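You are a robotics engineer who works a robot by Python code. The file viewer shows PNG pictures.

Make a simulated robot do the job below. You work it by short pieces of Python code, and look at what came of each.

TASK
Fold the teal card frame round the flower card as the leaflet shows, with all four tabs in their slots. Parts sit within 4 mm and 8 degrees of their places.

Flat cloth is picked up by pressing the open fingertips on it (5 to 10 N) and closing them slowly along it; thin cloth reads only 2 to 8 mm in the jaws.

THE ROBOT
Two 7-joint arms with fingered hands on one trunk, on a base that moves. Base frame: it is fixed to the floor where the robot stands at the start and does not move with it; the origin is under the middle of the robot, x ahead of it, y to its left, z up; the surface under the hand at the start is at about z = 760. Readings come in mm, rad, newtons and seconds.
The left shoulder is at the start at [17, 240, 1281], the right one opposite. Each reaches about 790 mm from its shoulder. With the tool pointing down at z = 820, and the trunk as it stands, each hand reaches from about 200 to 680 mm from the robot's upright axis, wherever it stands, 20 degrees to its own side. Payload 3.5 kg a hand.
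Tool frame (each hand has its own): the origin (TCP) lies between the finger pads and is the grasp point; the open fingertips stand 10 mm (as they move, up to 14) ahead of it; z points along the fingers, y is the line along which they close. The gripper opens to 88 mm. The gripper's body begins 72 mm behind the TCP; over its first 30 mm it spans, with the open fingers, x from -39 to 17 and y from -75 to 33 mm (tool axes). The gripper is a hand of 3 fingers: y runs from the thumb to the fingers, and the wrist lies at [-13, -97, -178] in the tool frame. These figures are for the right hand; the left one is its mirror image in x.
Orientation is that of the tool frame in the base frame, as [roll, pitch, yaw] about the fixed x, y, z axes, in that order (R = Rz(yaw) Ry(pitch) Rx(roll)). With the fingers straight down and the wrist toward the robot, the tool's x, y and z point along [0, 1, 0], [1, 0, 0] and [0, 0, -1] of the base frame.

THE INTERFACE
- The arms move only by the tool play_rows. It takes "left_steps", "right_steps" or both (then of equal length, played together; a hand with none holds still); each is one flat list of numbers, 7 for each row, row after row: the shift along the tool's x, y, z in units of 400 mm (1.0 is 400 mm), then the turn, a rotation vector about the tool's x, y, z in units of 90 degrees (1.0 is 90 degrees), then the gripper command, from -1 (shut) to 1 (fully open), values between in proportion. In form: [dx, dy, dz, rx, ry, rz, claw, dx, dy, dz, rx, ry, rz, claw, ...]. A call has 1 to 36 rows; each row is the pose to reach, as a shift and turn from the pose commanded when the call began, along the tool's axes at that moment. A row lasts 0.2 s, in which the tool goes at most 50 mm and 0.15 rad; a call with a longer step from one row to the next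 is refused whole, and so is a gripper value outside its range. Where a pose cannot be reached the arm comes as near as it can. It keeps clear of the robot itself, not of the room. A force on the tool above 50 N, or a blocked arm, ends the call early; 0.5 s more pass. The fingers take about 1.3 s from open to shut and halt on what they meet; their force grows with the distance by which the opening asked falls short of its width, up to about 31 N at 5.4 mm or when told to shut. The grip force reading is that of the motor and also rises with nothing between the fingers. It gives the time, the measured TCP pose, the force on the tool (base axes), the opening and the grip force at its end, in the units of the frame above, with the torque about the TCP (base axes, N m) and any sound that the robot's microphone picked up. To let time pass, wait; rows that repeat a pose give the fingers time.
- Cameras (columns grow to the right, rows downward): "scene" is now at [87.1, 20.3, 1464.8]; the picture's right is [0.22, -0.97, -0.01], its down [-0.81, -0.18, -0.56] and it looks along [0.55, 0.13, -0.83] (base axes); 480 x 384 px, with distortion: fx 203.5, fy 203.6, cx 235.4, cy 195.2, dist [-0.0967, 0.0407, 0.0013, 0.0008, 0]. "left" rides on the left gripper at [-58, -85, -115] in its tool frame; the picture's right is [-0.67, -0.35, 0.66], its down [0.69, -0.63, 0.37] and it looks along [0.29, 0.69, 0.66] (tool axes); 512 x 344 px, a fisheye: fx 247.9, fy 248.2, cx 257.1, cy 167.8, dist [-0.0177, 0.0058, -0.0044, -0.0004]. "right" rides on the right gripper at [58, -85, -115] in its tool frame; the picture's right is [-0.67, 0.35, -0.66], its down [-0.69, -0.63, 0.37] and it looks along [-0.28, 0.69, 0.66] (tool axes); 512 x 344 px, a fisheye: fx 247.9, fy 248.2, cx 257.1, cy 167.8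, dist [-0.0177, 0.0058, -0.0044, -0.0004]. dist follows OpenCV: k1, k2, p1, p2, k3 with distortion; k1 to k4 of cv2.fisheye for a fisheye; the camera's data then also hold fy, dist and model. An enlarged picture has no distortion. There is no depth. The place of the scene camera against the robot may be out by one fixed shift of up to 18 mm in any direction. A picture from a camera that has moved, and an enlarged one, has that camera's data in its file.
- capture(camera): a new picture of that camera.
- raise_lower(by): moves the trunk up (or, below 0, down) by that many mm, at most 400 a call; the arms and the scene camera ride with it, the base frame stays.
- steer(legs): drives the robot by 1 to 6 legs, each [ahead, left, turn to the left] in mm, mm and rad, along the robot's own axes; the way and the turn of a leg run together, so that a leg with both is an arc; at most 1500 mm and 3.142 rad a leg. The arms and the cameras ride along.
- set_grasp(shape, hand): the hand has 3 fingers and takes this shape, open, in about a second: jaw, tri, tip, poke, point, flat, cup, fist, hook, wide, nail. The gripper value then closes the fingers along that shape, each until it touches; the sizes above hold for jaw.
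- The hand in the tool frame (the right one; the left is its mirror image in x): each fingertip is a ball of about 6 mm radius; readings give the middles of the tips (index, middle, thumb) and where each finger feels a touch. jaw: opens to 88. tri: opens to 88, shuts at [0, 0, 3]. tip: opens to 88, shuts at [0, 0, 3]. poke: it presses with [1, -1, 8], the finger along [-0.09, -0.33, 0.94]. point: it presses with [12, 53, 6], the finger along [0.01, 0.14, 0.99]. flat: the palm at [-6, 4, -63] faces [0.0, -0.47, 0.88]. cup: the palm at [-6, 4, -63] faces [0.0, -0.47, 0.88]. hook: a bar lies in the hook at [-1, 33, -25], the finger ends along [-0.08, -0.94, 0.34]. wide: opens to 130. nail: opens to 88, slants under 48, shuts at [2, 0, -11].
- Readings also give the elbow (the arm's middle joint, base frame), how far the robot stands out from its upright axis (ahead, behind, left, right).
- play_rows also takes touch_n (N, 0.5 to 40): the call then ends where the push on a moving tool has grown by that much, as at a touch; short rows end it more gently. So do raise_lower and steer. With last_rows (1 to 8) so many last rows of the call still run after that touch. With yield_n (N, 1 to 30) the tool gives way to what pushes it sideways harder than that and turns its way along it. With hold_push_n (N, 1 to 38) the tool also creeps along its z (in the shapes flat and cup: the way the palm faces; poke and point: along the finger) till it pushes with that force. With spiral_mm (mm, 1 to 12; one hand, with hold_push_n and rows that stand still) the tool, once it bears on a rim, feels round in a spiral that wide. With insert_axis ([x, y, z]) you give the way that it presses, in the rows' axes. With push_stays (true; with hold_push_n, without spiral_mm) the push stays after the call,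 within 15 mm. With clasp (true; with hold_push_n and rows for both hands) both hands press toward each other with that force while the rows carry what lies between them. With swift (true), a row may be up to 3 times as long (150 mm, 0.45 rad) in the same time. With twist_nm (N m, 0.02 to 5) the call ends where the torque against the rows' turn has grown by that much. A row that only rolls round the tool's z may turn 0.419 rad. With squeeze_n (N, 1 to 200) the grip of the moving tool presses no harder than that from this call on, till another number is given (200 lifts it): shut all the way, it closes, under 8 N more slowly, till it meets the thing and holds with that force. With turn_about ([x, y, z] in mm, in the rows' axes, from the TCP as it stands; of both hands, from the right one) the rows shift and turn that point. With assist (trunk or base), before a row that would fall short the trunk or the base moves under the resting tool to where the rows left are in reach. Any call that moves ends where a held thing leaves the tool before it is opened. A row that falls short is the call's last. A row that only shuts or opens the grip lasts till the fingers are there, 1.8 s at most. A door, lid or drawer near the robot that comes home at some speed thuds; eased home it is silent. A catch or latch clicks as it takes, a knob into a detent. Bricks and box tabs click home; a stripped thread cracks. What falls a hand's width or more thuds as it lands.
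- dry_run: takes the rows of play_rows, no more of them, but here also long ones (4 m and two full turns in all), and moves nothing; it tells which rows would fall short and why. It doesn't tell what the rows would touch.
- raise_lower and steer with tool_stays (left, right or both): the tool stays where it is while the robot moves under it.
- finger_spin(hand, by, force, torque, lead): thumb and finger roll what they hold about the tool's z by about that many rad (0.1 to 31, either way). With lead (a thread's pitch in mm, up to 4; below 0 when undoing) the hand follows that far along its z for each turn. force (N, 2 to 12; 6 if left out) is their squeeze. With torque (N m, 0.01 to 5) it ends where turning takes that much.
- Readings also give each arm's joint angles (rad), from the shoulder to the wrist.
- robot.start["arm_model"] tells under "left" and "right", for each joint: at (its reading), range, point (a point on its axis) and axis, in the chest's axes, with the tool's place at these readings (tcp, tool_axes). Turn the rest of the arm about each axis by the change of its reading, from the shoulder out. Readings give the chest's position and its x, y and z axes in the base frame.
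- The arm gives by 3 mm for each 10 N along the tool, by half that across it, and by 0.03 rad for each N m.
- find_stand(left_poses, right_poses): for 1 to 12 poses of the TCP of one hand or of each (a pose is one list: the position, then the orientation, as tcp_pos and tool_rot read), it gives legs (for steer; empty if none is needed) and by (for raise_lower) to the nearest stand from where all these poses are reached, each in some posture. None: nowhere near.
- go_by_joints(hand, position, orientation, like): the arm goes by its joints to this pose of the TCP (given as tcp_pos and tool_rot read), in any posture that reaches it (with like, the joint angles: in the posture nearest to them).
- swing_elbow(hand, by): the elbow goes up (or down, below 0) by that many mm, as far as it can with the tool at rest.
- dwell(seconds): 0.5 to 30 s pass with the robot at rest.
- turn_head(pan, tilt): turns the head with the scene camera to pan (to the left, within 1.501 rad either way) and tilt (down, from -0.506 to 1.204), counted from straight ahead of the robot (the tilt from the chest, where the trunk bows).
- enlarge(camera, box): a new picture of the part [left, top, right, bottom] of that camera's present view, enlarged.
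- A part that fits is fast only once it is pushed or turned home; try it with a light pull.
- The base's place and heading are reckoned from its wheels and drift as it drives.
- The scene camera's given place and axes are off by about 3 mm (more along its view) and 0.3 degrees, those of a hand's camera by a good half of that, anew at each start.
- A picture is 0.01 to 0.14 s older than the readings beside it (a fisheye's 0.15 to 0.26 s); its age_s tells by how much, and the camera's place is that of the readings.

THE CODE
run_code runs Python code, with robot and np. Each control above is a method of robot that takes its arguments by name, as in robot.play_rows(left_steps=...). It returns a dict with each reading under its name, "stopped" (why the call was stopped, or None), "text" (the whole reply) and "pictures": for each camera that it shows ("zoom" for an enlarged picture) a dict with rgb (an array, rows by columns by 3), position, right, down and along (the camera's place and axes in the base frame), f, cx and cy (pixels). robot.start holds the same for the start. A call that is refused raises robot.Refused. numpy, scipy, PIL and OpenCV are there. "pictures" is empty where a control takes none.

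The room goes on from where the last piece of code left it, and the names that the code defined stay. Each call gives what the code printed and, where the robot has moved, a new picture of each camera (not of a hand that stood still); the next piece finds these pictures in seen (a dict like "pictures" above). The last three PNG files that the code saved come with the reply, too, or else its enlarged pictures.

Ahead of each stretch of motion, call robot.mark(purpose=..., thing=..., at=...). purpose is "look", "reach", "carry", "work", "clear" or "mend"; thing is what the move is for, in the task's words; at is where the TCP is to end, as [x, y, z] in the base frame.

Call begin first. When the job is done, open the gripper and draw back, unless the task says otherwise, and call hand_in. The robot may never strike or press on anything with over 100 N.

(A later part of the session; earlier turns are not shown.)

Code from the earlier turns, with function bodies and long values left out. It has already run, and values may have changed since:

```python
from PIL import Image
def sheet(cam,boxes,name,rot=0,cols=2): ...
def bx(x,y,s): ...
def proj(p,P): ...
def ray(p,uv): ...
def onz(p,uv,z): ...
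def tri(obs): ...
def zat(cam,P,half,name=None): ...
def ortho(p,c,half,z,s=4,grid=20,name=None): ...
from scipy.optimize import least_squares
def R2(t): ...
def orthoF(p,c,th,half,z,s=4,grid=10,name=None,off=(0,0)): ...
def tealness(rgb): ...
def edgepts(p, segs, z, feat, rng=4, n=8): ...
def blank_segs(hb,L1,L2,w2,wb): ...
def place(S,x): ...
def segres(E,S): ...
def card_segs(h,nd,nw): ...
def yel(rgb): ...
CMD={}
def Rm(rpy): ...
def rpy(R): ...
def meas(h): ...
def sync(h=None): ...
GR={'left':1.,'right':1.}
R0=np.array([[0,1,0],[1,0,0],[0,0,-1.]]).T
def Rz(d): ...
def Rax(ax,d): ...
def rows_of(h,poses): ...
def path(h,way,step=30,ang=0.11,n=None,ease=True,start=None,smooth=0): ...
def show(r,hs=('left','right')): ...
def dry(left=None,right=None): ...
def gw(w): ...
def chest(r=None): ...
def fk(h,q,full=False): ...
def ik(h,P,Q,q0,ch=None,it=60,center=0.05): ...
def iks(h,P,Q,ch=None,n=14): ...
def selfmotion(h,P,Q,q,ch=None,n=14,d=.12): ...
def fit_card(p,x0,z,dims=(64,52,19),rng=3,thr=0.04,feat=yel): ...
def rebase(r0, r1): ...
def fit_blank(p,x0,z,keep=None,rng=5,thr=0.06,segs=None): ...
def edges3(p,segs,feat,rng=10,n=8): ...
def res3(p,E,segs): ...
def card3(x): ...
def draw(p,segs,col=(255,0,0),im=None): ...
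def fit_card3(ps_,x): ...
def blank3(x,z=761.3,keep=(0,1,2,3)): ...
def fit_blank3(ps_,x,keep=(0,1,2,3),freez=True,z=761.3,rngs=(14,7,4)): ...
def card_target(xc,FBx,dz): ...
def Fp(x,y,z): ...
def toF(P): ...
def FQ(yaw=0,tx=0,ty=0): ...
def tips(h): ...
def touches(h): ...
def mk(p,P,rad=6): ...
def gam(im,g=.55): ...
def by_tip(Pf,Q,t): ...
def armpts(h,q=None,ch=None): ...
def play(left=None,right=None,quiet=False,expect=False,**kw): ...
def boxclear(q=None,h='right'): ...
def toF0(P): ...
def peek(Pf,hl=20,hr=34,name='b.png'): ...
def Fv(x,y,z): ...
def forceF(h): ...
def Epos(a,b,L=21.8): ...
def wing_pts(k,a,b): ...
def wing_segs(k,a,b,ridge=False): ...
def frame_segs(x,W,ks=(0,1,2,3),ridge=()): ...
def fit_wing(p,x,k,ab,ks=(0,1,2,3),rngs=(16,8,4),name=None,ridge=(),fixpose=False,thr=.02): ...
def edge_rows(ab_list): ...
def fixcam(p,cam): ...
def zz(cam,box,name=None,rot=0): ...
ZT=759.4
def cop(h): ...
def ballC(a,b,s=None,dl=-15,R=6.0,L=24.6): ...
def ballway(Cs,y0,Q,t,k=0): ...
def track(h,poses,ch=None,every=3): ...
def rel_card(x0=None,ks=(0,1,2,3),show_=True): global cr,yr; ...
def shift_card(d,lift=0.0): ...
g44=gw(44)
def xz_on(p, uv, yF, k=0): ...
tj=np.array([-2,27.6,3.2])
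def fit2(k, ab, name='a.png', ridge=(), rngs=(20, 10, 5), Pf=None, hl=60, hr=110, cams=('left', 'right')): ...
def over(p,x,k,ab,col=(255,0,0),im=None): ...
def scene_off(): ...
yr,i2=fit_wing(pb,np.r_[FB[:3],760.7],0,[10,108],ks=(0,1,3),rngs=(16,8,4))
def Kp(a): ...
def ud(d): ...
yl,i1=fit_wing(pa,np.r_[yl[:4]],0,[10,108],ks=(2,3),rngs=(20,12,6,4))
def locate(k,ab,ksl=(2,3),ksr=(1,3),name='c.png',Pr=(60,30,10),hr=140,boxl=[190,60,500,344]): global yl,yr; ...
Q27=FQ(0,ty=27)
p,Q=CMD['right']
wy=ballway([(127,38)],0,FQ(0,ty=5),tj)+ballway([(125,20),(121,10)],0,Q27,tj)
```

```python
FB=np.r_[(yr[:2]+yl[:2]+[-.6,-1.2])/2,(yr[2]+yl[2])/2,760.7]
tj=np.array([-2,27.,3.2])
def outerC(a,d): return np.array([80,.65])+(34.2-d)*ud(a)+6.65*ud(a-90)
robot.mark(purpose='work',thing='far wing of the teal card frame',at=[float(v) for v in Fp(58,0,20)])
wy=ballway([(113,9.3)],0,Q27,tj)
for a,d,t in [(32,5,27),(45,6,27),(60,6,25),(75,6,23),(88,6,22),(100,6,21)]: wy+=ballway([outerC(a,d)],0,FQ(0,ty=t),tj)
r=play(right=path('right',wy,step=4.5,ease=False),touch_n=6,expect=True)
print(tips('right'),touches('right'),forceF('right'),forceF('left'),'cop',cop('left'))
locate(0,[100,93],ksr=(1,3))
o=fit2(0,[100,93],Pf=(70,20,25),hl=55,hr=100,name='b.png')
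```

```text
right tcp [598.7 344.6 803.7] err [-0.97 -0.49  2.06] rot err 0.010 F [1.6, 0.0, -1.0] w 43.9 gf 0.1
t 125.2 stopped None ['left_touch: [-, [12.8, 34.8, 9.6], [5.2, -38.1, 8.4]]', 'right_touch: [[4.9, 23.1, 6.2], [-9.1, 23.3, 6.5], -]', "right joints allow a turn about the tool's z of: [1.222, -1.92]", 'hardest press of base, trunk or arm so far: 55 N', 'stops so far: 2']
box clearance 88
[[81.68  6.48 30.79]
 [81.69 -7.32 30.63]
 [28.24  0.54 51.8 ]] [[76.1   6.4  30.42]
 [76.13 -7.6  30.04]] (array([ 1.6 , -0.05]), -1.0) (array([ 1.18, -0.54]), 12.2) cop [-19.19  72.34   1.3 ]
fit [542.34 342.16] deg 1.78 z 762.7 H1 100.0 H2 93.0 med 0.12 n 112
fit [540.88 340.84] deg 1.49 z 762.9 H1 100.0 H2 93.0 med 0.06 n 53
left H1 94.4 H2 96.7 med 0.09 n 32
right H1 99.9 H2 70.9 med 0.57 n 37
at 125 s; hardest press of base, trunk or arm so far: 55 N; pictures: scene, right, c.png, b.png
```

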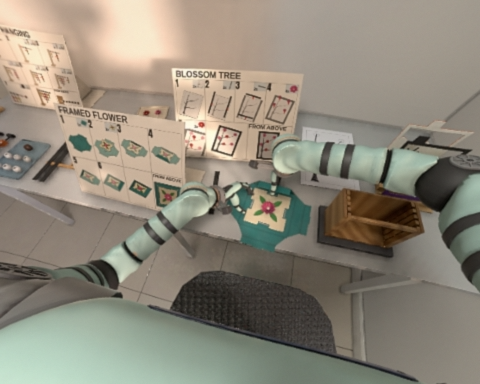

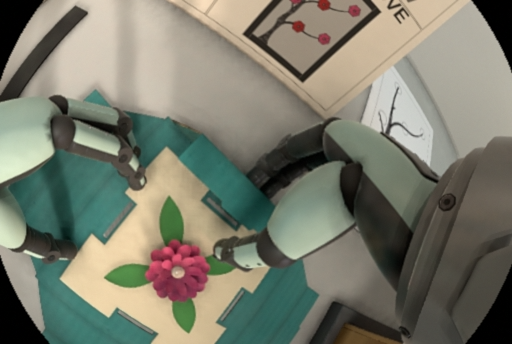

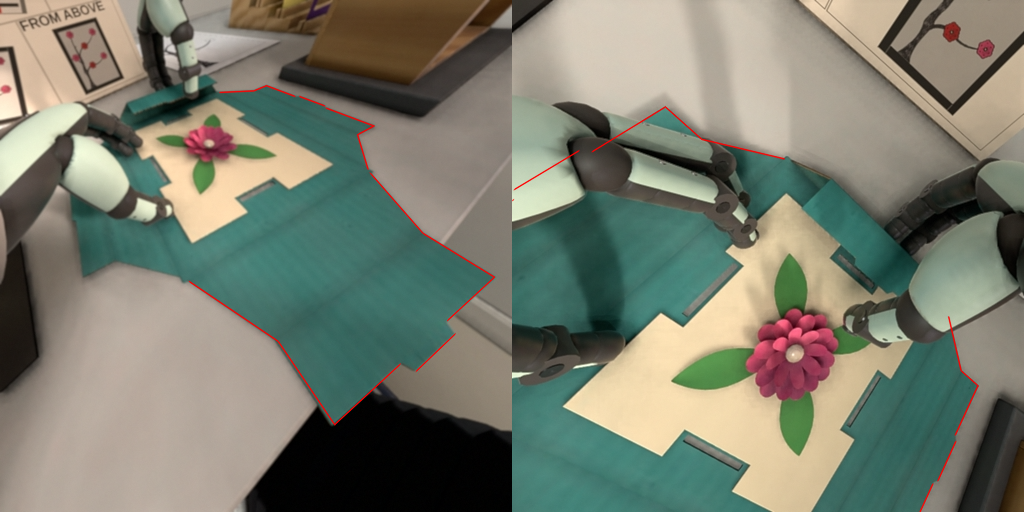

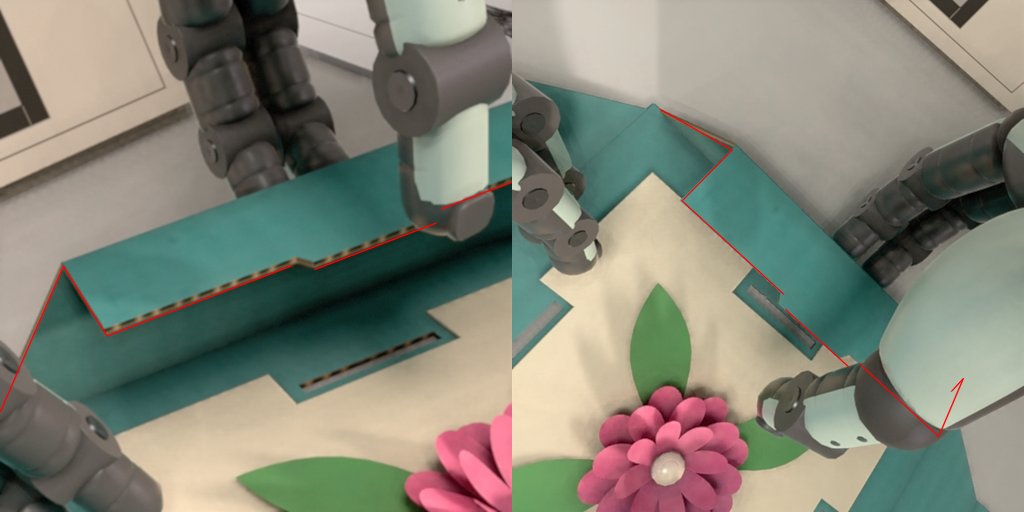

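```python
FB=np.r_[(yr[:2]+yl[:2]+[-.6,-1.2])/2,(yr[2]+yl[2])/2,760.7]
def pinch(a,b,d,s,y0=0,k=0,hover=0,tight=0,yaw=0):
    F=outerC(a,d);T=ballC(a,b,s,R=6+hover);v=F-T;sep=np.linalg.norm(v);tilt=np.degrees(np.arctan2(-v[1],v[0]))
    Q=Rz(np.degrees(FB[2])+90*k)@Rax([0,1,0],tilt)@R0;M=(F+T)/2
    p=Fp(*(R2(k*np.pi/2)@[M[0],y0]),M[1])-Q@np.array([-1,0,3.])
    return (p,Q,gw(sep-12-tight)),(round(tilt,1),round(sep,1),F.round(1),T.round(1))
S_=[(98,93,11,15,2,0),(100,112,12,13.5,0,0),(103,130,12,11.5,0,.5),(106,147,12,10,0,1.5)]
P_=[pinch(a,b,d,s,hover=h,tight=t) for a,b,d,s,h,t in S_]
for x in P_: print(x[1],(x[0][2]+1)*44)
r=play(right=path('right',[P_[0][0]],step=6,ang=.06,n=6,ease=False),squeeze_n=14,touch_n=6,expect=True)
print(tips('right'),touches('right'),forceF('right'),forceF('left'),'cop',cop('left'))
o=fit2(0,[98,95],Pf=(68,15,22),hl=50,hr=90,name='b.png')
```

```text
(np.float64(32.5), np.float64(29.0), array([83.4, 24.5]), array([58.9, 40.1])) 17.03551131241073
(np.float64(21.2), np.float64(25.3), array([82.7, 23.7]), array([59.1, 32.8])) 13.316179572839207
(np.float64(13.2), np.float64(22.0), array([81.5, 23.8]), array([60.1, 28.8])) 9.49009232727498
(np.float64(6.3), np.float64(19.1), array([80.3, 23.8]), array([61.3, 25.9])) 5.59716376115648
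right tcp [613.1 344.2 794.8] err [-0.87  0.22  0.52] rot err 0.007 F [1.6, -0.5, 0.2] w 20.6 gf 5.1
t 126.9 stopped None ['left_touch: [-, [12.6, 34.0, 11.2], [5.2, -38.2, 9.1]]', 'right_touch: [[5.4, 11.1, 5.6], [-11.1, 13.8, 7.6], -]', "right joints allow a turn about the tool's z of: [0.698, -1.396]", 'hardest press of base, trunk or arm so far: 55 N', 'stops so far: 2']
box clearance 82
[[82.35  6.05 25.97]
 [83.78 -8.15 23.93]
 [61.84  2.04 41.45]] [[78.27  6.64 24.74]
 [79.52 -9.87 21.65]] (array([ 1.59, -0.55]), 0.2) (array([ 1.09, -0.33]), 12.6) cop [-29.55  70.32   1.3 ]
left H1 88.6 H2 117.9 med 0.19 n 28
right H1 100.8 H2 101.0 med 0.23 n 54
at 127 s; hardest press of base, trunk or arm so far: 55 N; pictures: scene, right, b.png
```

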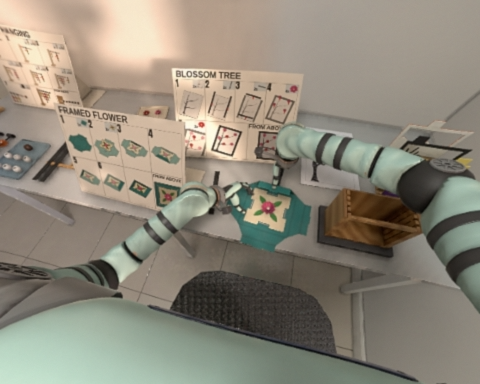

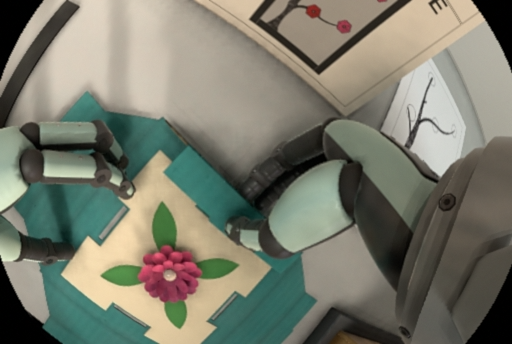

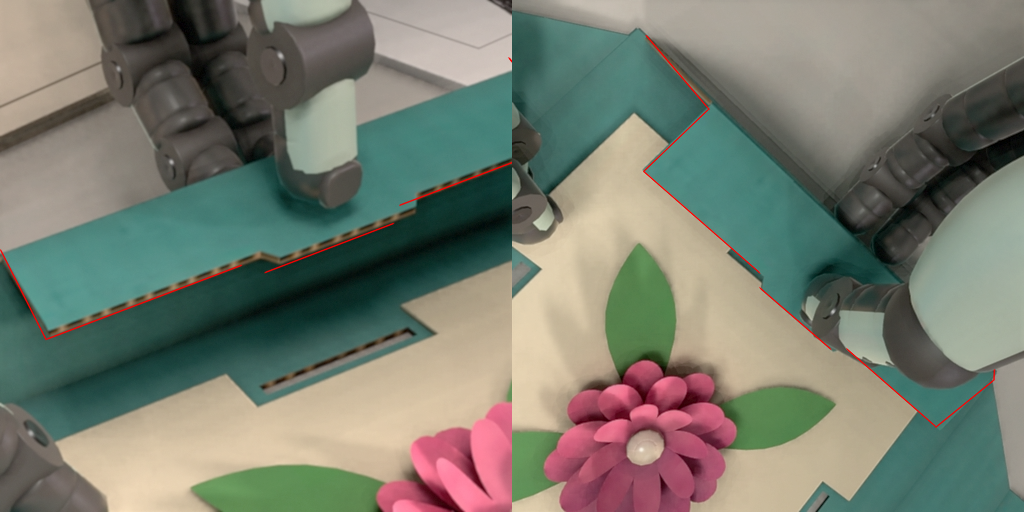

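```python
rows=[]
st0=(CMD['right'][0],CMD['right'][1],GR['right'])
for x in P_[1:]:
    seg=path('right',[x[0]],n=3,ease=False,start=st0);st0=x[0]
    rows+=[(seg[0][0],seg[0][1],rows[-1][2] if rows else GR['right'])]+[(p,Q,x[0][2]) for p,Q,g in seg[1:]]
r=play(right=rows,touch_n=8,expect=True)
print(tips('right'),touches('right'),forceF('right'),forceF('left'),'cop',cop('left'))
o=fit2(0,[106,143],Pf=(66,15,18),hl=50,hr=90,name='b.png',ridge=(0,))
```

```text
right tcp [610.9 344.  790.3] err [-1.46  0.07  3.05] rot err 0.009 F [-0.2, 1.2, 2.6] w 10.1 gf 5.3
t 129.3 stopped None ['left_touch: [-, [13.3, 33.8, 10.5], [5.1, -37.6, 9.8]]', 'right_touch: [[5.8, 3.2, 3.9], [-8.7, 4.8, 5.5], [0.6, -4.1, 2.6]]', "right joints allow a turn about the tool's z of: [1.396, -0.873]", 'hardest press of base, trunk or arm so far: 55 N', 'stops so far: 2']
box clearance 72
[[77.75  5.77 26.25]
 [77.4  -9.03 26.67]
 [61.6   2.86 30.73]] [[72.47  6.9  26.7 ]
 [73.81 -7.61 24.93]
 [65.31  1.74 28.73]] (array([-0.17,  1.21]), 2.6) (array([ 1.47, -1.24]), 11.7) cop [-19.13  70.88   1.3 ]
left H1 108.0 H2 130.9 med 0.14 n 36
right H1 110.5 H2 153.5 med 0.81 n 41
at 129 s; hardest press of base, trunk or arm so far: 55 N; pictures: scene, right, b.png
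```

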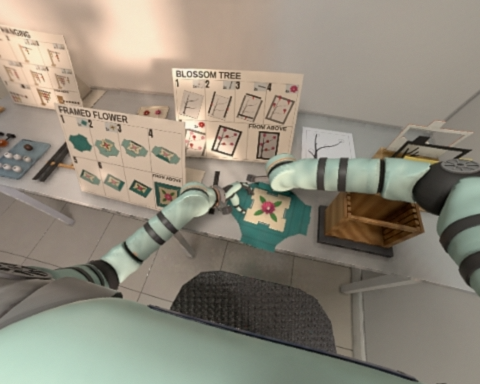

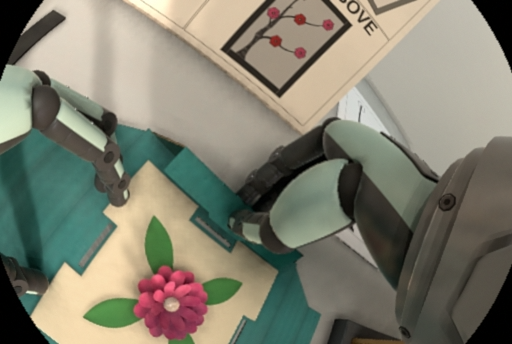

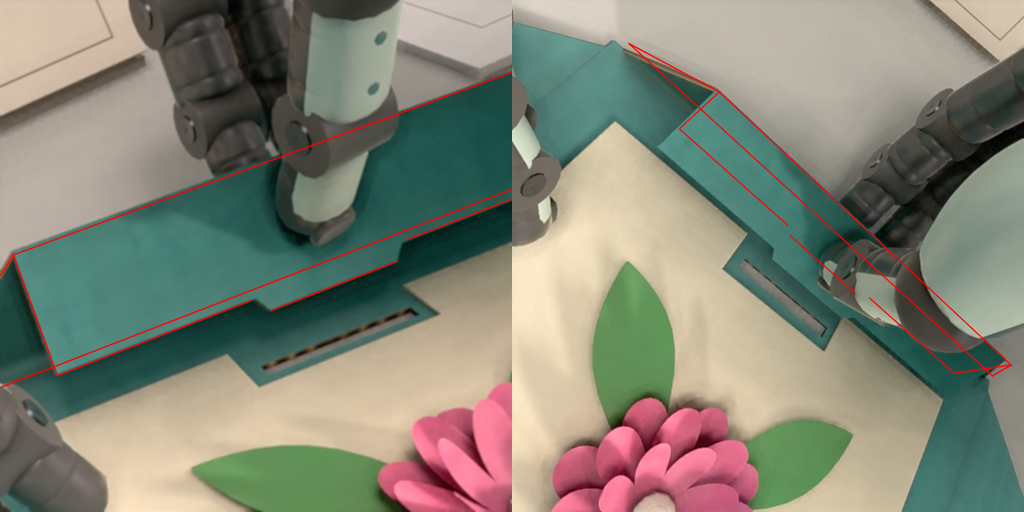

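```python
def about_H1(p,Q,deg,k=0):
    ax=Fv(*(R2(k*np.pi/2)@[0,-1]),0);piv=Fp(*(R2(k*np.pi/2)@[80,0]),.65);Rr=Rax(ax,deg)
    return piv+Rr@(p-piv),Rr@Q
p,Q=CMD['right']
rows=[(p,Q,-1)]+[(*about_H1(p,Q,a),-1) for a in (3,6,9,12,15)]
track('right',rows)
r=play(right=rows,squeeze_n=8.5,touch_n=8,expect=True)
print(tips('right'),touches('right'),forceF('right'),forceF('left'),'cop',cop('left'))
locate(0,[122,138],ksr=(1,3))
o=fit2(0,[122,138],Pf=(60,12,12),hl=42,hr=75,name='b.png',ridge=(0,))
```

```text
right 0 [71.11  1.   27.85] err 0.0 m 0.83 box 70 elbow [ -47.38 -269.25  335.4 ] [ 1.34  0.42 -1.62  1.49  1.12 -1.42  2.15]
right 3 [66.96  1.   26.12] err 0.0 m 0.66 box 59 elbow [ -50.37 -268.75  326.76] [ 1.32  0.41 -1.67  1.57  0.95 -1.52  2.34]
right 5 [64.37  1.   24.62] err 0.0 m 0.55 box 50 elbow [ -53.75 -266.68  317.87] [ 1.3   0.4  -1.7   1.6   0.85 -1.61  2.46]
right tcp [604.6 342.7 786.1] err [-1.03 -1.04  2.08] rot err 0.006 F [0.0, 0.3, 2.4] w 7.4 gf 8.6
t 131.0 stopped None ['left_touch: [-, [12.4, 34.2, 10.2], [4.4, -37.9, 8.6]]', 'right_touch: [[5.1, 3.8, 4.3], [-9.9, 3.0, 4.6], [0.9, -2.1, 1.9]]', "right joints allow a turn about the tool's z of: [1.047, -3.316]", 'hardest press of base, trunk or arm so far: 55 N', 'stops so far: 2']
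box clearance 51
[[ 70.73   4.48  24.75]
 [ 71.45 -10.32  25.76]
 [ 57.7    0.7   25.09]] [[67.76  5.09 23.06]
 [66.99 -9.91 22.62]
 [61.54  0.9  24.49]] (array([0.01, 0.3 ]), 2.4) (array([ 0.39, -0.21]), 10.9) cop [-12.06  73.16   1.3 ]
fit [541.42 342.69] deg 1.66 z 762.7 H1 122.0 H2 138.0 med 0.10 n 112
fit [540.87 342.18] deg 1.15 z 761.7 H1 122.0 H2 138.0 med 0.05 n 50
left H1 119.0 H2 102.1 med 0.08 n 24
right H1 121.8 H2 136.0 med 0.32 n 39
at 131 s; hardest press of base, trunk or arm so far: 55 N; pictures: scene, right, c.png, b.png
```

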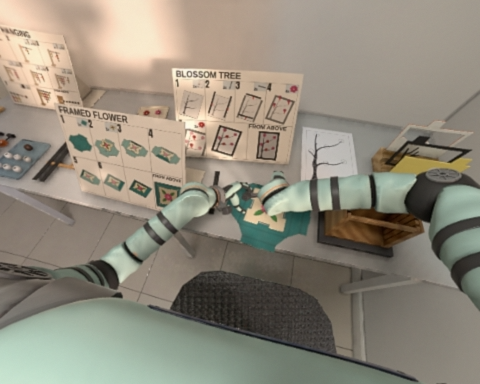

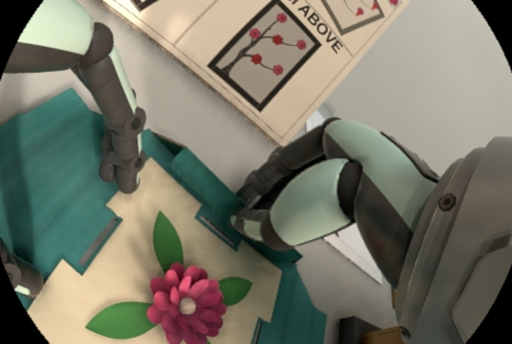

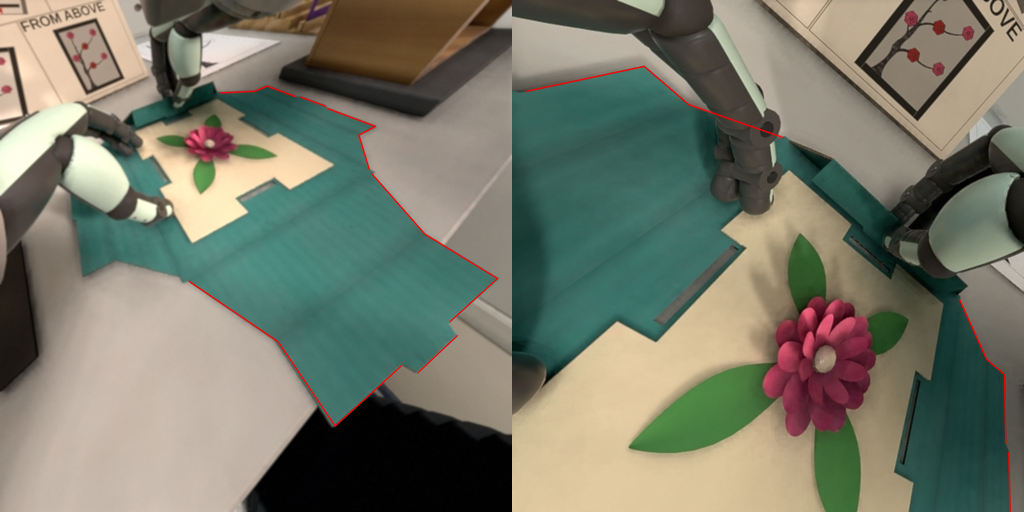

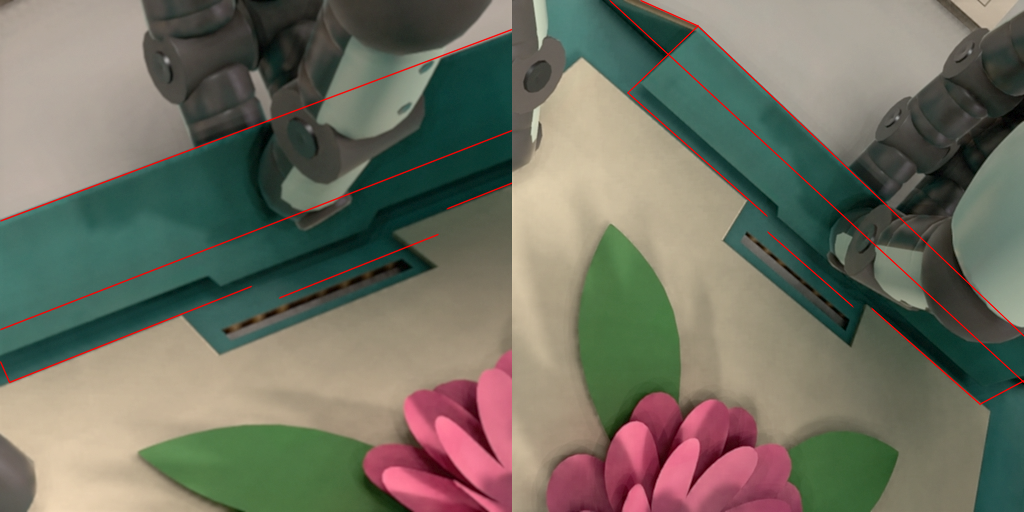

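```python
def ray2(p,uv,x,k=0):
    R=Rz(np.degrees(x[2])+90*k).T;o=R@(p['position']-np.r_[x[:2],x[3]-0.65]);d=R@ray(p,uv)[0]
    o=o[[0,2]];d=d[[0,2]];return o,d/np.linalg.norm(d)
def dist2(l,P): o,d=l;v=np.array(P)-o;return v[0]*d[1]-v[1]*d[0]
def at_z(l,z): o,d=l;return o[0]+d[0]*(z-o[1])/d[1]
def cross2(l1,l2):
    t=np.linalg.solve(np.c_[l1[1],-l2[1]],l2[0]-l1[0]);return l1[0]+l1[1]*t[0]
A=[zat('left',Fp(58,22,12),30),zat('right',Fp(58,25,12),52)]
Image.fromarray(np.hstack([gam(a['rgb'],.55) for a in A])).resize((1536,768),Image.BICUBIC).save('a.png')
```

```text
at 131 s; hardest press of base, trunk or arm so far: 55 N; pictures: a.png
```

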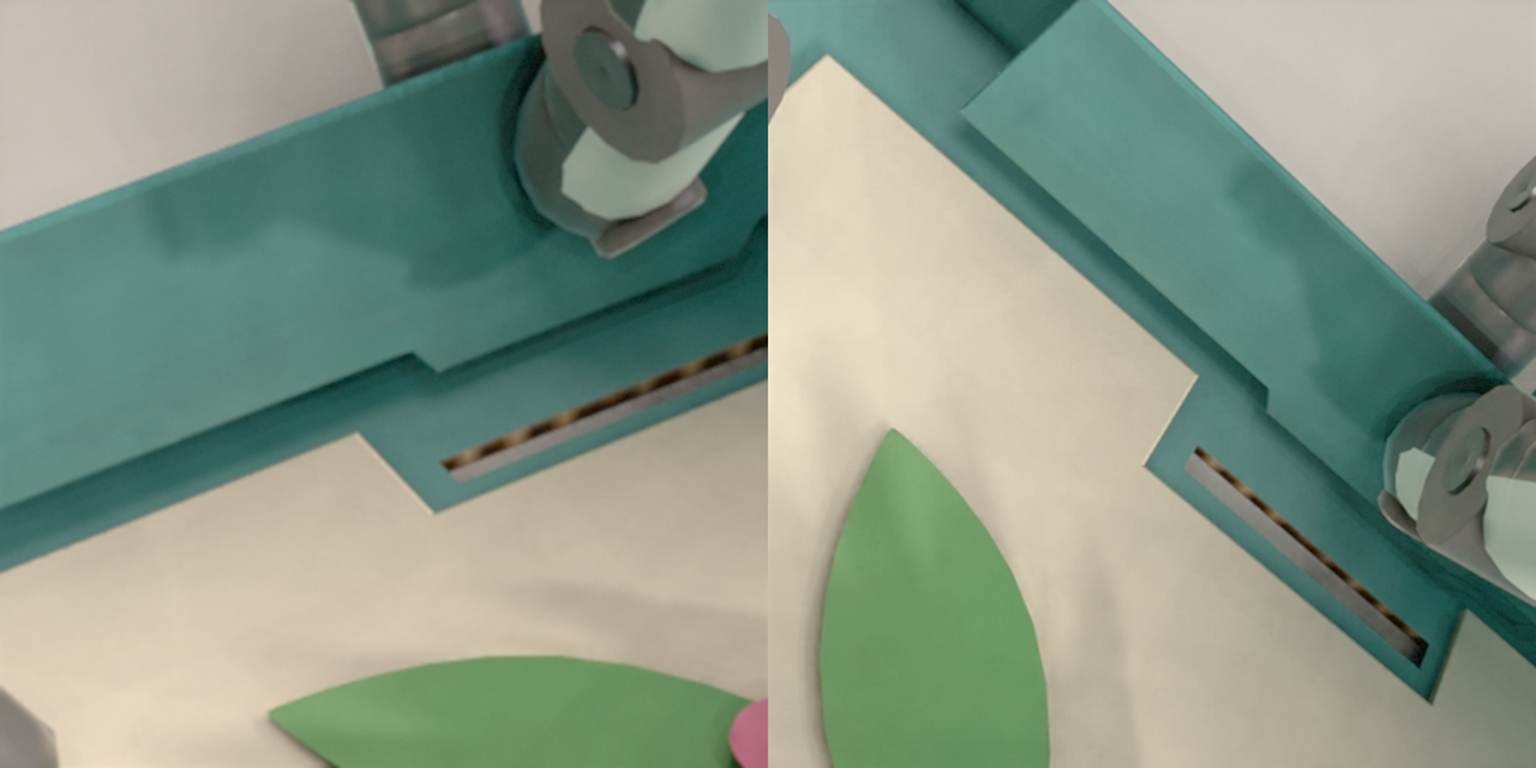

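```python
def anchored(p,uv,Pf):
    # shift the camera so that the known point Pf (frame coords) is seen at uv
    q=dict(p);P=Fp(*Pf);d=ray(p,uv)[0];v=P-p['position'];q['position']=p['position']+(v-(v@d)*d);return q
La=anchored(A[0],np.array([442,463])/1.5,(57.7,16,1.3));Ra=anchored(A[1],np.array([1197-768,447])/1.5,(57.7,16,1.3))
print(La['position']-A[0]['position'],Ra['position']-A[1]['position'])
X,res=tri([(La,np.array([440,372])/1.5),(Ra,np.array([1266-768,410])/1.5)]);print('tab tip',toF(X),res)
X,res=tri([(La,np.array([412,353])/1.5),(Ra,np.array([1267-768,388])/1.5)]);print('tab root',toF(X),res)
XP=np.r_[FB[:3],ZT+1.3]
def solve_ab(tipl,ridgel,ab0):
    def f(v):
        K=Kp(v[0]);T=K+24.6*ud(v[0]+v[1])+.65*ud(v[0]+v[1]-90)
        return [dist2(l,T) for l in tipl]+[abs(dist2(l,K))-0.9 for l in ridgel]
    so=least_squares(f,ab0);K=Kp(so.x[0]);print('H1,H2',so.x,'res',so.fun,'tip',K+24.6*ud(so.x.sum()));return so.x
ab=solve_ab([ray2(La,np.array([440,372])/1.5,XP),ray2(Ra,np.array([1266-768,410])/1.5,XP)],[ray2(La,np.array([380,92])/1.5,XP),ray2(Ra,np.array([1430-768,305])/1.5,XP)],[120,150])
```

```text
[-1.82 -0.84 -1.72] [ 0.11  0.29 -0.  ]
tab tip [63.43 12.89  5.04] [0.16 0.16]
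tab root [63.28 15.01  7.79] [0.05 0.05]
H1,H2 [118.74 148.48] res [-0.33  0.27 -0.02 -0.04] tip [62.36  6.07]
at 131 s; hardest press of base, trunk or arm so far: 55 N; pictures: none, as the robot has not moved
```

```python
p,Q=CMD['right']
rows=[(*about_H1(p,Q,a),-1) for a in (3,6,9,11,13,15,17)]
track('right',rows);d=dry(right=rows)
r=play(right=rows,squeeze_n=7,touch_n=2.5,expect=True)
print(tips('right'),touches('right'),forceF('right'),forceF('left'),'cop',cop('left'))
A=[zat('left',Fp(58,18,12),32),zat('right',Fp(58,22,12),56)]
Image.fromarray(np.hstack([gam(a['rgb'],.55) for a in A])).resize((1536,768),Image.BICUBIC).save('a.png')
```

```text
right 0 [63.14  1.   23.77] err 0.0 m 0.49 box 45 elbow [ -55.46 -264.65  313.72] [ 1.29  0.38 -1.72  1.61  0.81 -1.66  2.51]
right 3 [60.09  1.   21.2 ] err 0.0 m 0.37 box 29 elbow [ -62.87 -260.04  297.43] [ 1.24  0.35 -1.76  1.61  0.69 -1.79  2.64]
right 6 [58.05  1.   19.  ] err 0.0 m 0.29 box 18 elbow [ -70.08 -256.06  283.68] [ 1.21  0.32 -1.79  1.59  0.61 -1.88  2.71]
every row is in reach
right fingertips at the last pose, as now bent (base frame): [[605.0, 348.0, 780.0], [606.0, 333.0, 781.0], [593.0, 344.0, 776.0]]
right tcp [599.6 342.8 781.5] err [-0.36 -0.78  2.34] rot err 0.004 F [1.1, -1.2, 2.0] w 7.3 gf 7.0
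t 133.3 stopped stopped in row 7 (right hand): the force on the tool changed by as much as was asked; the commanded pose now lies on the row's line, as far along as the tool got ['left_touch: [-, [13.2, 34.9, 10.2], [3.3, -38.1, 9.4]]', 'right_touch: [[4.8, 3.9, 4.5], [-8.4, 4.2, 3.9], [0.4, -1.0, 2.5]]', "right joints allow a turn about the tool's z of: [0.524, -4.189]", 'hardest press of base, trunk or arm so far: 55 N', 'stops so far: 2', "stopped in row 7 (right hand): the force on the tool changed by as much as was asked; the commanded pose now lies on the row's line, as far along as the tool got"]
box clearance 17
[[66.27  4.81 23.17]
 [67.5  -8.69 23.54]
 [53.07  0.54 18.15]] [[63.72  5.01 19.54]
 [63.71 -8.19 20.23]
 [58.41  0.63 19.41]] (array([ 1.07, -1.23]), 2.0) (array([0.61, 0.28]), 11.6) cop [-5.24 70.62  1.3 ]
at 133 s; hardest press of base, trunk or arm so far: 55 N; pictures: scene, right, a.png
```

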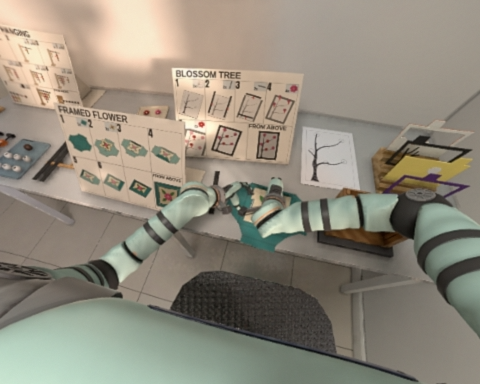

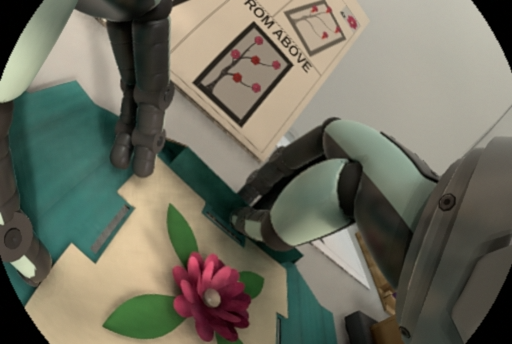

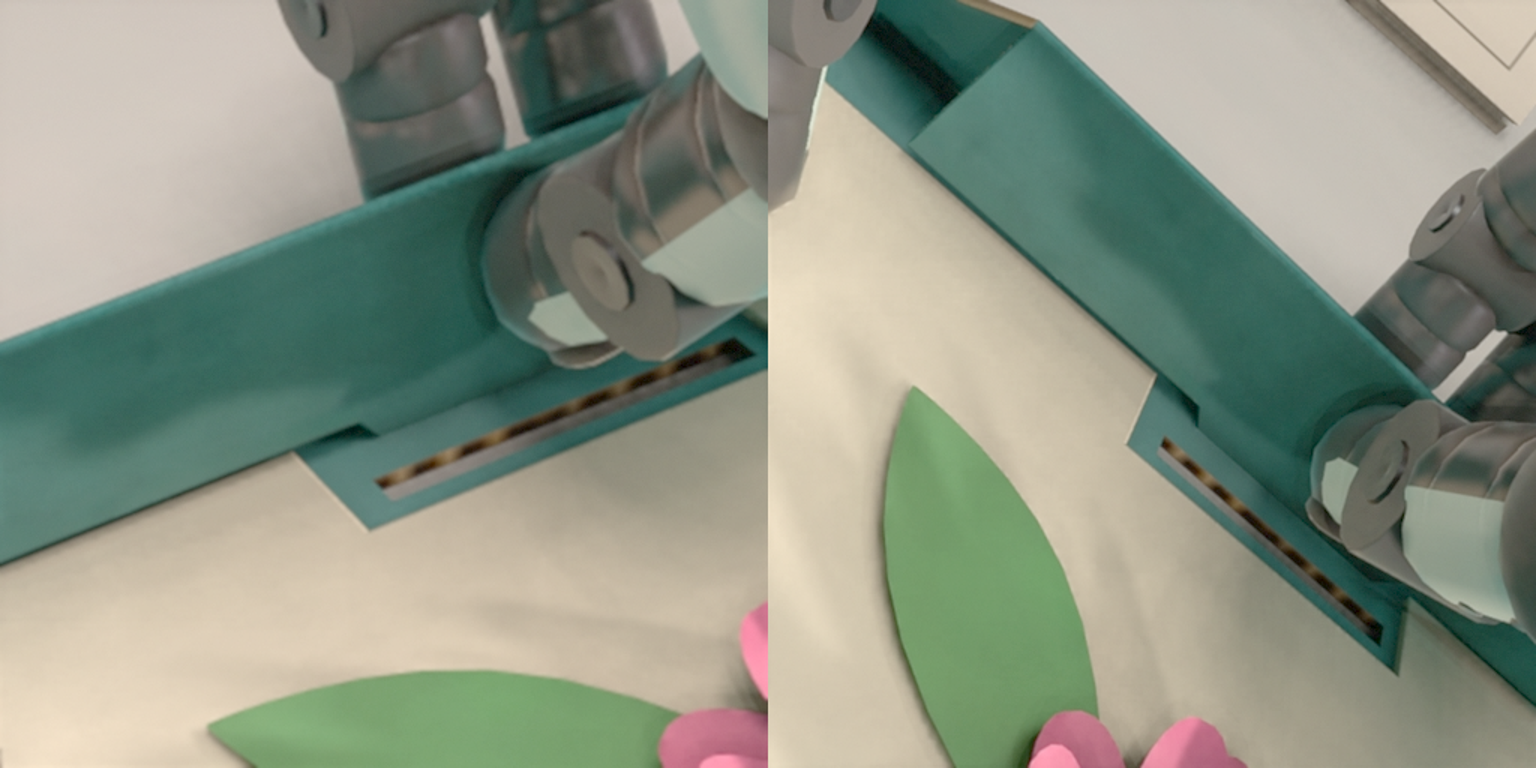

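```python
p,Q=CMD['right']
r=play(right=[(p,Q,-1)]*3,squeeze_n=3.5)
print(tips('right'),touches('right'),forceF('right'),forceF('left'),'cop',cop('left'))
def tabview(k=0,hl=32,hr=56,v=18):
    P=(*(R2(k*np.pi/2)@[58,v]),10)
    A=[zat('left',Fp(*P),hl),zat('right',Fp(*P),hr)]
    Image.fromarray(np.hstack([gam(a['rgb'],.55) for a in A])).resize((1536,768),Image.BICUBIC).save('a.png');return A
A=tabview()
```

```text
right tcp [599.7 342.5 781.8] err [-0.26 -1.08  2.64] rot err 0.008 F [1.2, -0.2, 3.3] w 6.9 gf 3.4
t 134.4 stopped None ['left_touch: [-, [12.9, 33.2, 10.6], [3.6, -38.7, 9.1]]', 'right_touch: [[5.1, 4.1, 4.6], [-9.1, 3.8, 4.8], [-0.6, -1.1, 1.4]]', "right joints allow a turn about the tool's z of: [0.524, -4.189]", 'hardest press of base, trunk or arm so far: 55 N', 'stops so far: 2']
box clearance 16
[[66.81  5.53 23.  ]
 [67.6  -8.97 23.88]
 [53.11  0.34 17.61]] [[64.04  5.04 19.89]
 [63.84 -9.16 19.56]
 [57.98 -0.66 20.67]] (array([ 1.19, -0.23]), 3.3) (array([1.01, 0.37]), 10.7) cop [-5.49 72.44  1.3 ]
at 134 s; hardest press of base, trunk or arm so far: 55 N; pictures: scene, a.png
```

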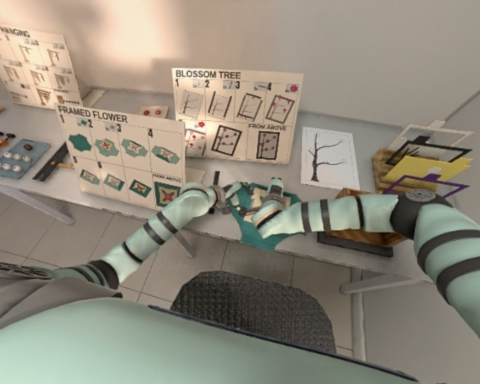

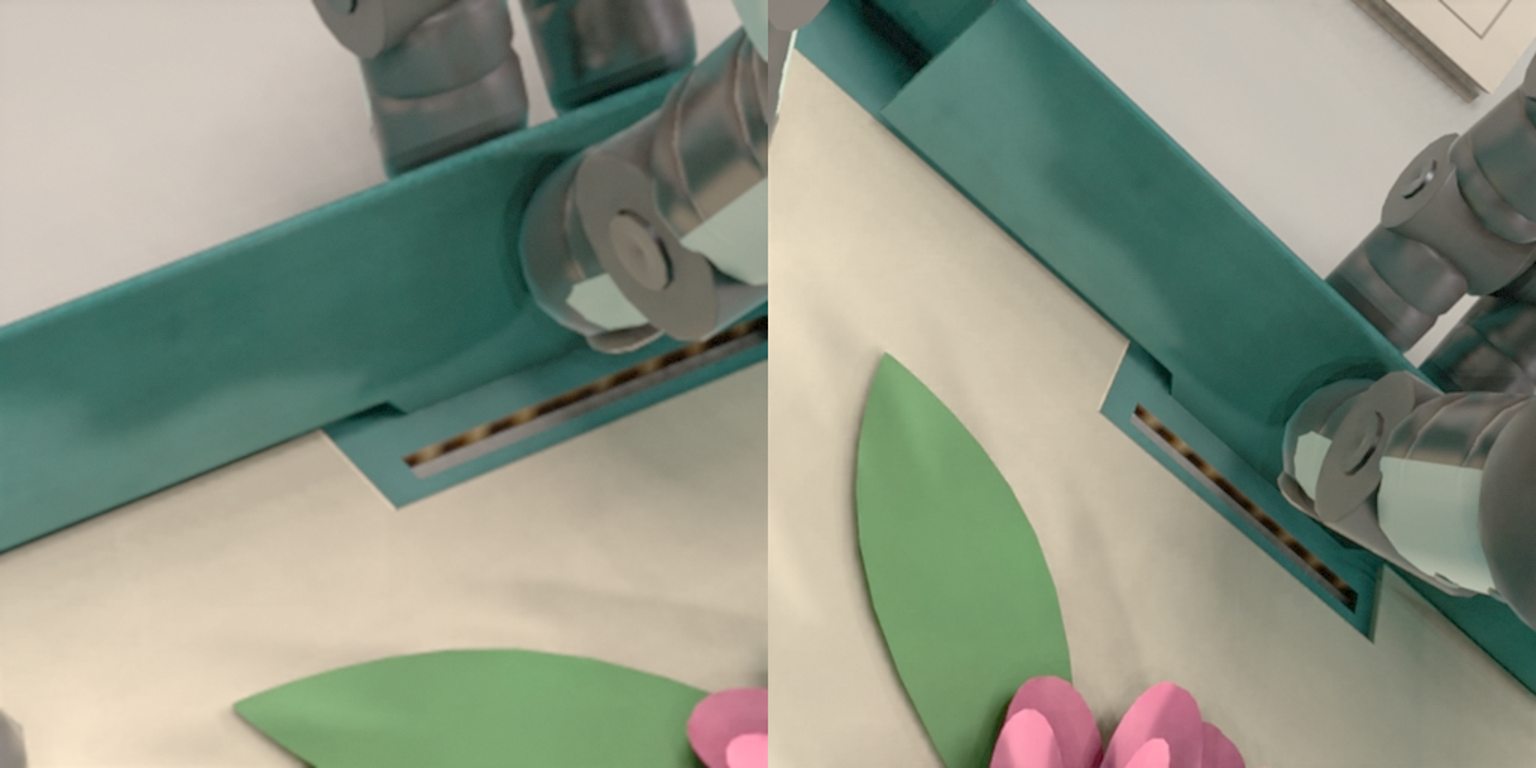

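```python
p,Q=CMD['right']
rows=[(p+Q@[0,-1.2,0],Q,-1),(p+Q@[0,-2.6,0],Q,-1),(p+Q@[0,-3,0],Q,gw(11)),(p+Q@[0,-3,0],Q,gw(11))]
r=play(right=rows,squeeze_n=8)
print(tips('right'),touches('right'),forceF('right'),forceF('left'),'cop',cop('left'))
A=tabview()
```

```text
right tcp [596.5 343.3 782.2] err [-0.71 -0.2   4.25] rot err 0.008 F [1.4, 0.2, 2.3] w 10.6 gf 0.0
t 136.3 stopped None ['left_touch: [-, [12.5, 34.1, 9.4], [3.9, -37.8, 8.7]]', 'right_touch: [[4.0, 6.7, 5.4], [-9.6, 7.0, 5.7], -]', "right joints allow a turn about the tool's z of: [0.349, -4.189]", 'hardest press of base, trunk or arm so far: 55 N', 'stops so far: 2']
box clearance 14
[[66.49  5.02 23.14]
 [67.35 -8.19 25.58]
 [48.31  1.43 18.71]] [[63.56  4.82 20.62]
 [63.95 -8.77 20.44]] (array([1.41, 0.16]), 2.3) (array([ 0.28, -0.61]), 11.6) cop [-8.31 71.9   1.3 ]
at 136 s; hardest press of base, trunk or arm so far: 55 N; pictures: scene, right, left, a.png
```

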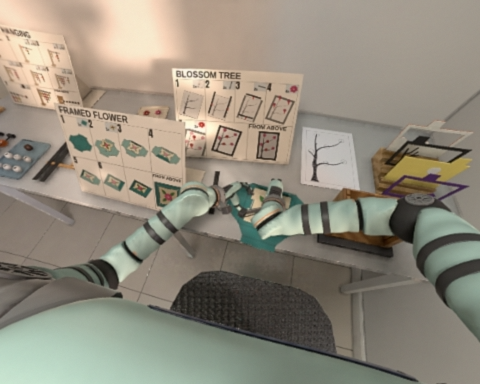

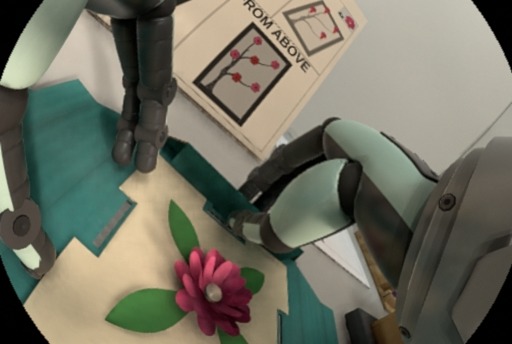

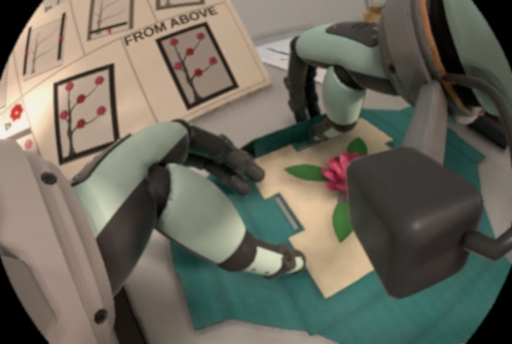

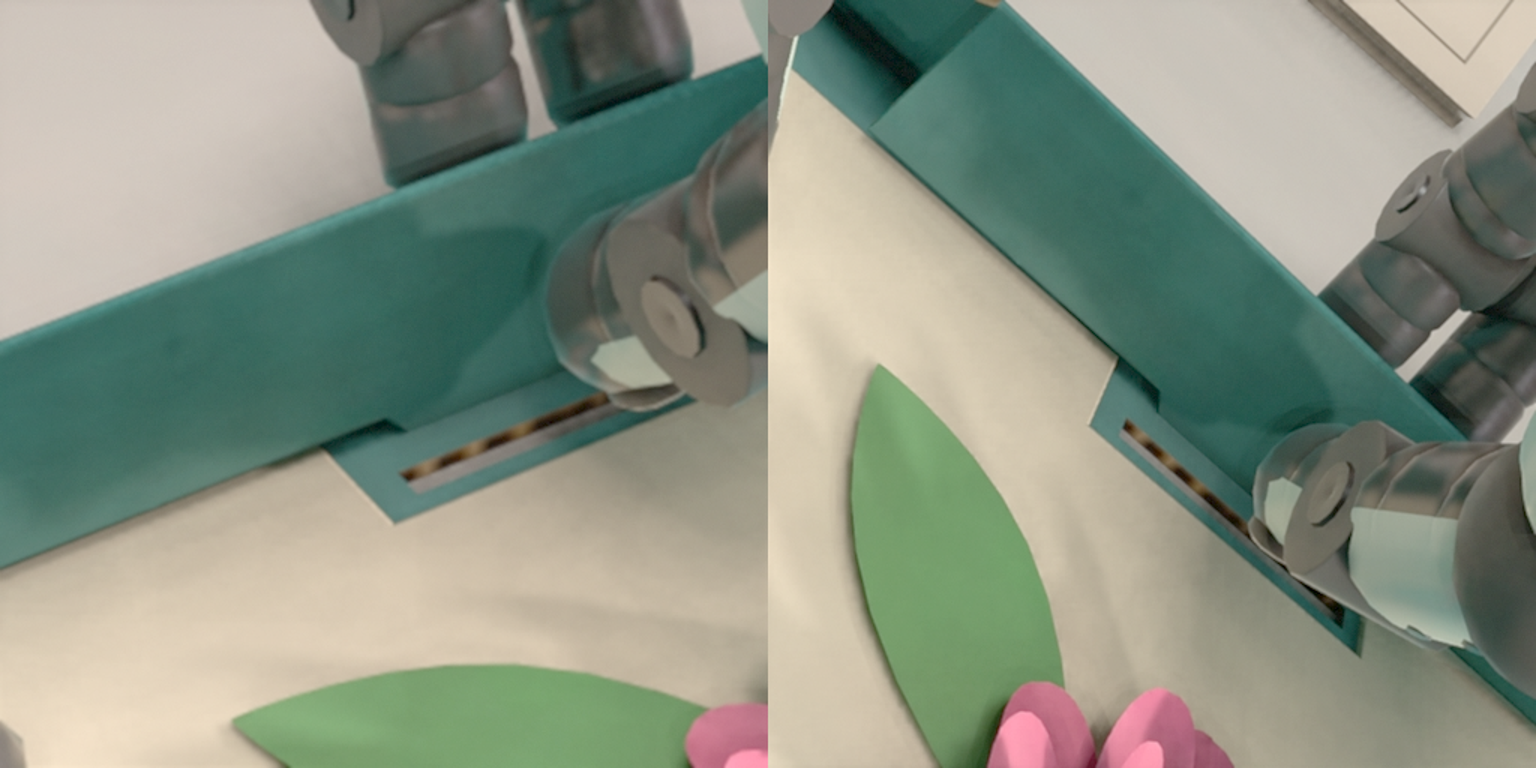

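```python
p,Q=CMD['right'];g=GR['right']
rows=[(p+Fv(.35*i,0,.45*i),Q,g) for i in range(1,5)]
r=play(right=rows+[rows[-1]]*2)
print(tips('right'),touches('right'),forceF('right'),r.get('right_mean force'))
A=tabview()
```

```text
right tcp [598.1 343.  781.9] err [-0.51 -0.54  2.15] rot err 0.006 F [0.4, -0.6, 1.2] w 11.3 gf 0.0
t 138.3 stopped None ['left_touch: [-, [13.6, 33.4, 10.5], [4.3, -38.7, 9.6]]', 'right_touch: [[3.8, 5.2, 3.5], -, [0.8, -4.7, 5.1]]', "right joints allow a turn about the tool's z of: [0.524, -4.189]", 'hardest press of base, trunk or arm so far: 55 N', 'stops so far: 2']
box clearance 14
[[66.79  4.17 23.99]
 [68.49 -8.43 24.07]
 [49.89  1.09 18.42]] [[63.    4.28 21.43]
 [54.61  1.29 15.93]] (array([ 0.38, -0.61]), 1.2) [0.44, -0.08, 0.85]
at 138 s; hardest press of base, trunk or arm so far: 55 N; pictures: scene, left, a.png
```

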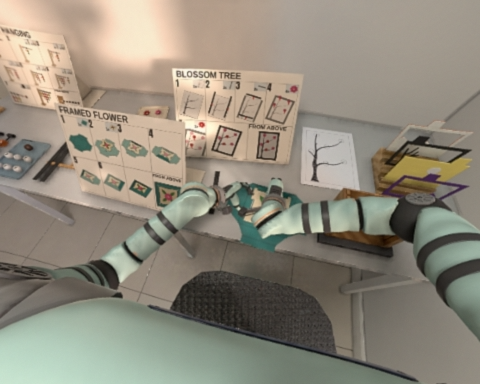

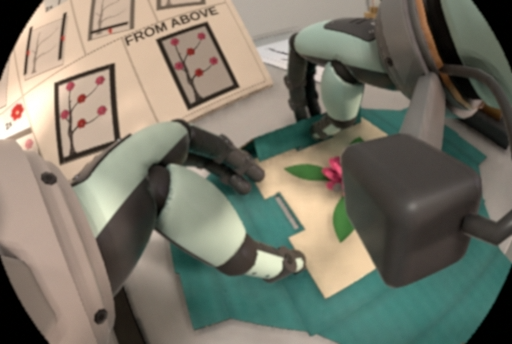

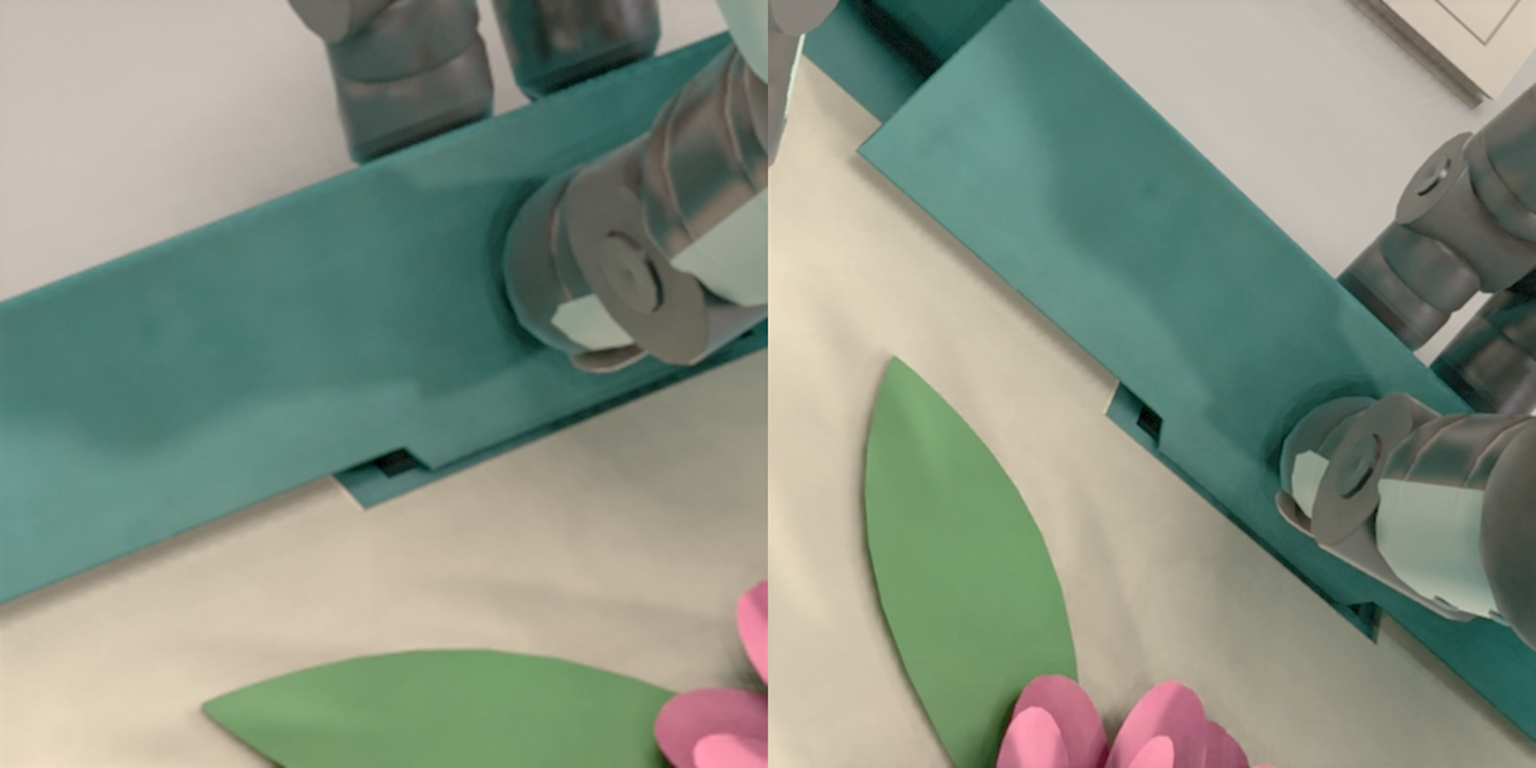

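```python
A=[zat('left',Fp(56,15,3),11),zat('right',Fp(56,15,3),20)]
Image.fromarray(np.hstack([gam(a['rgb'],.5) for a in A])).resize((1536,768),Image.BICUBIC).save('a.png')
```

```text
at 138 s; hardest press of base, trunk or arm so far: 55 N; pictures: a.png
```

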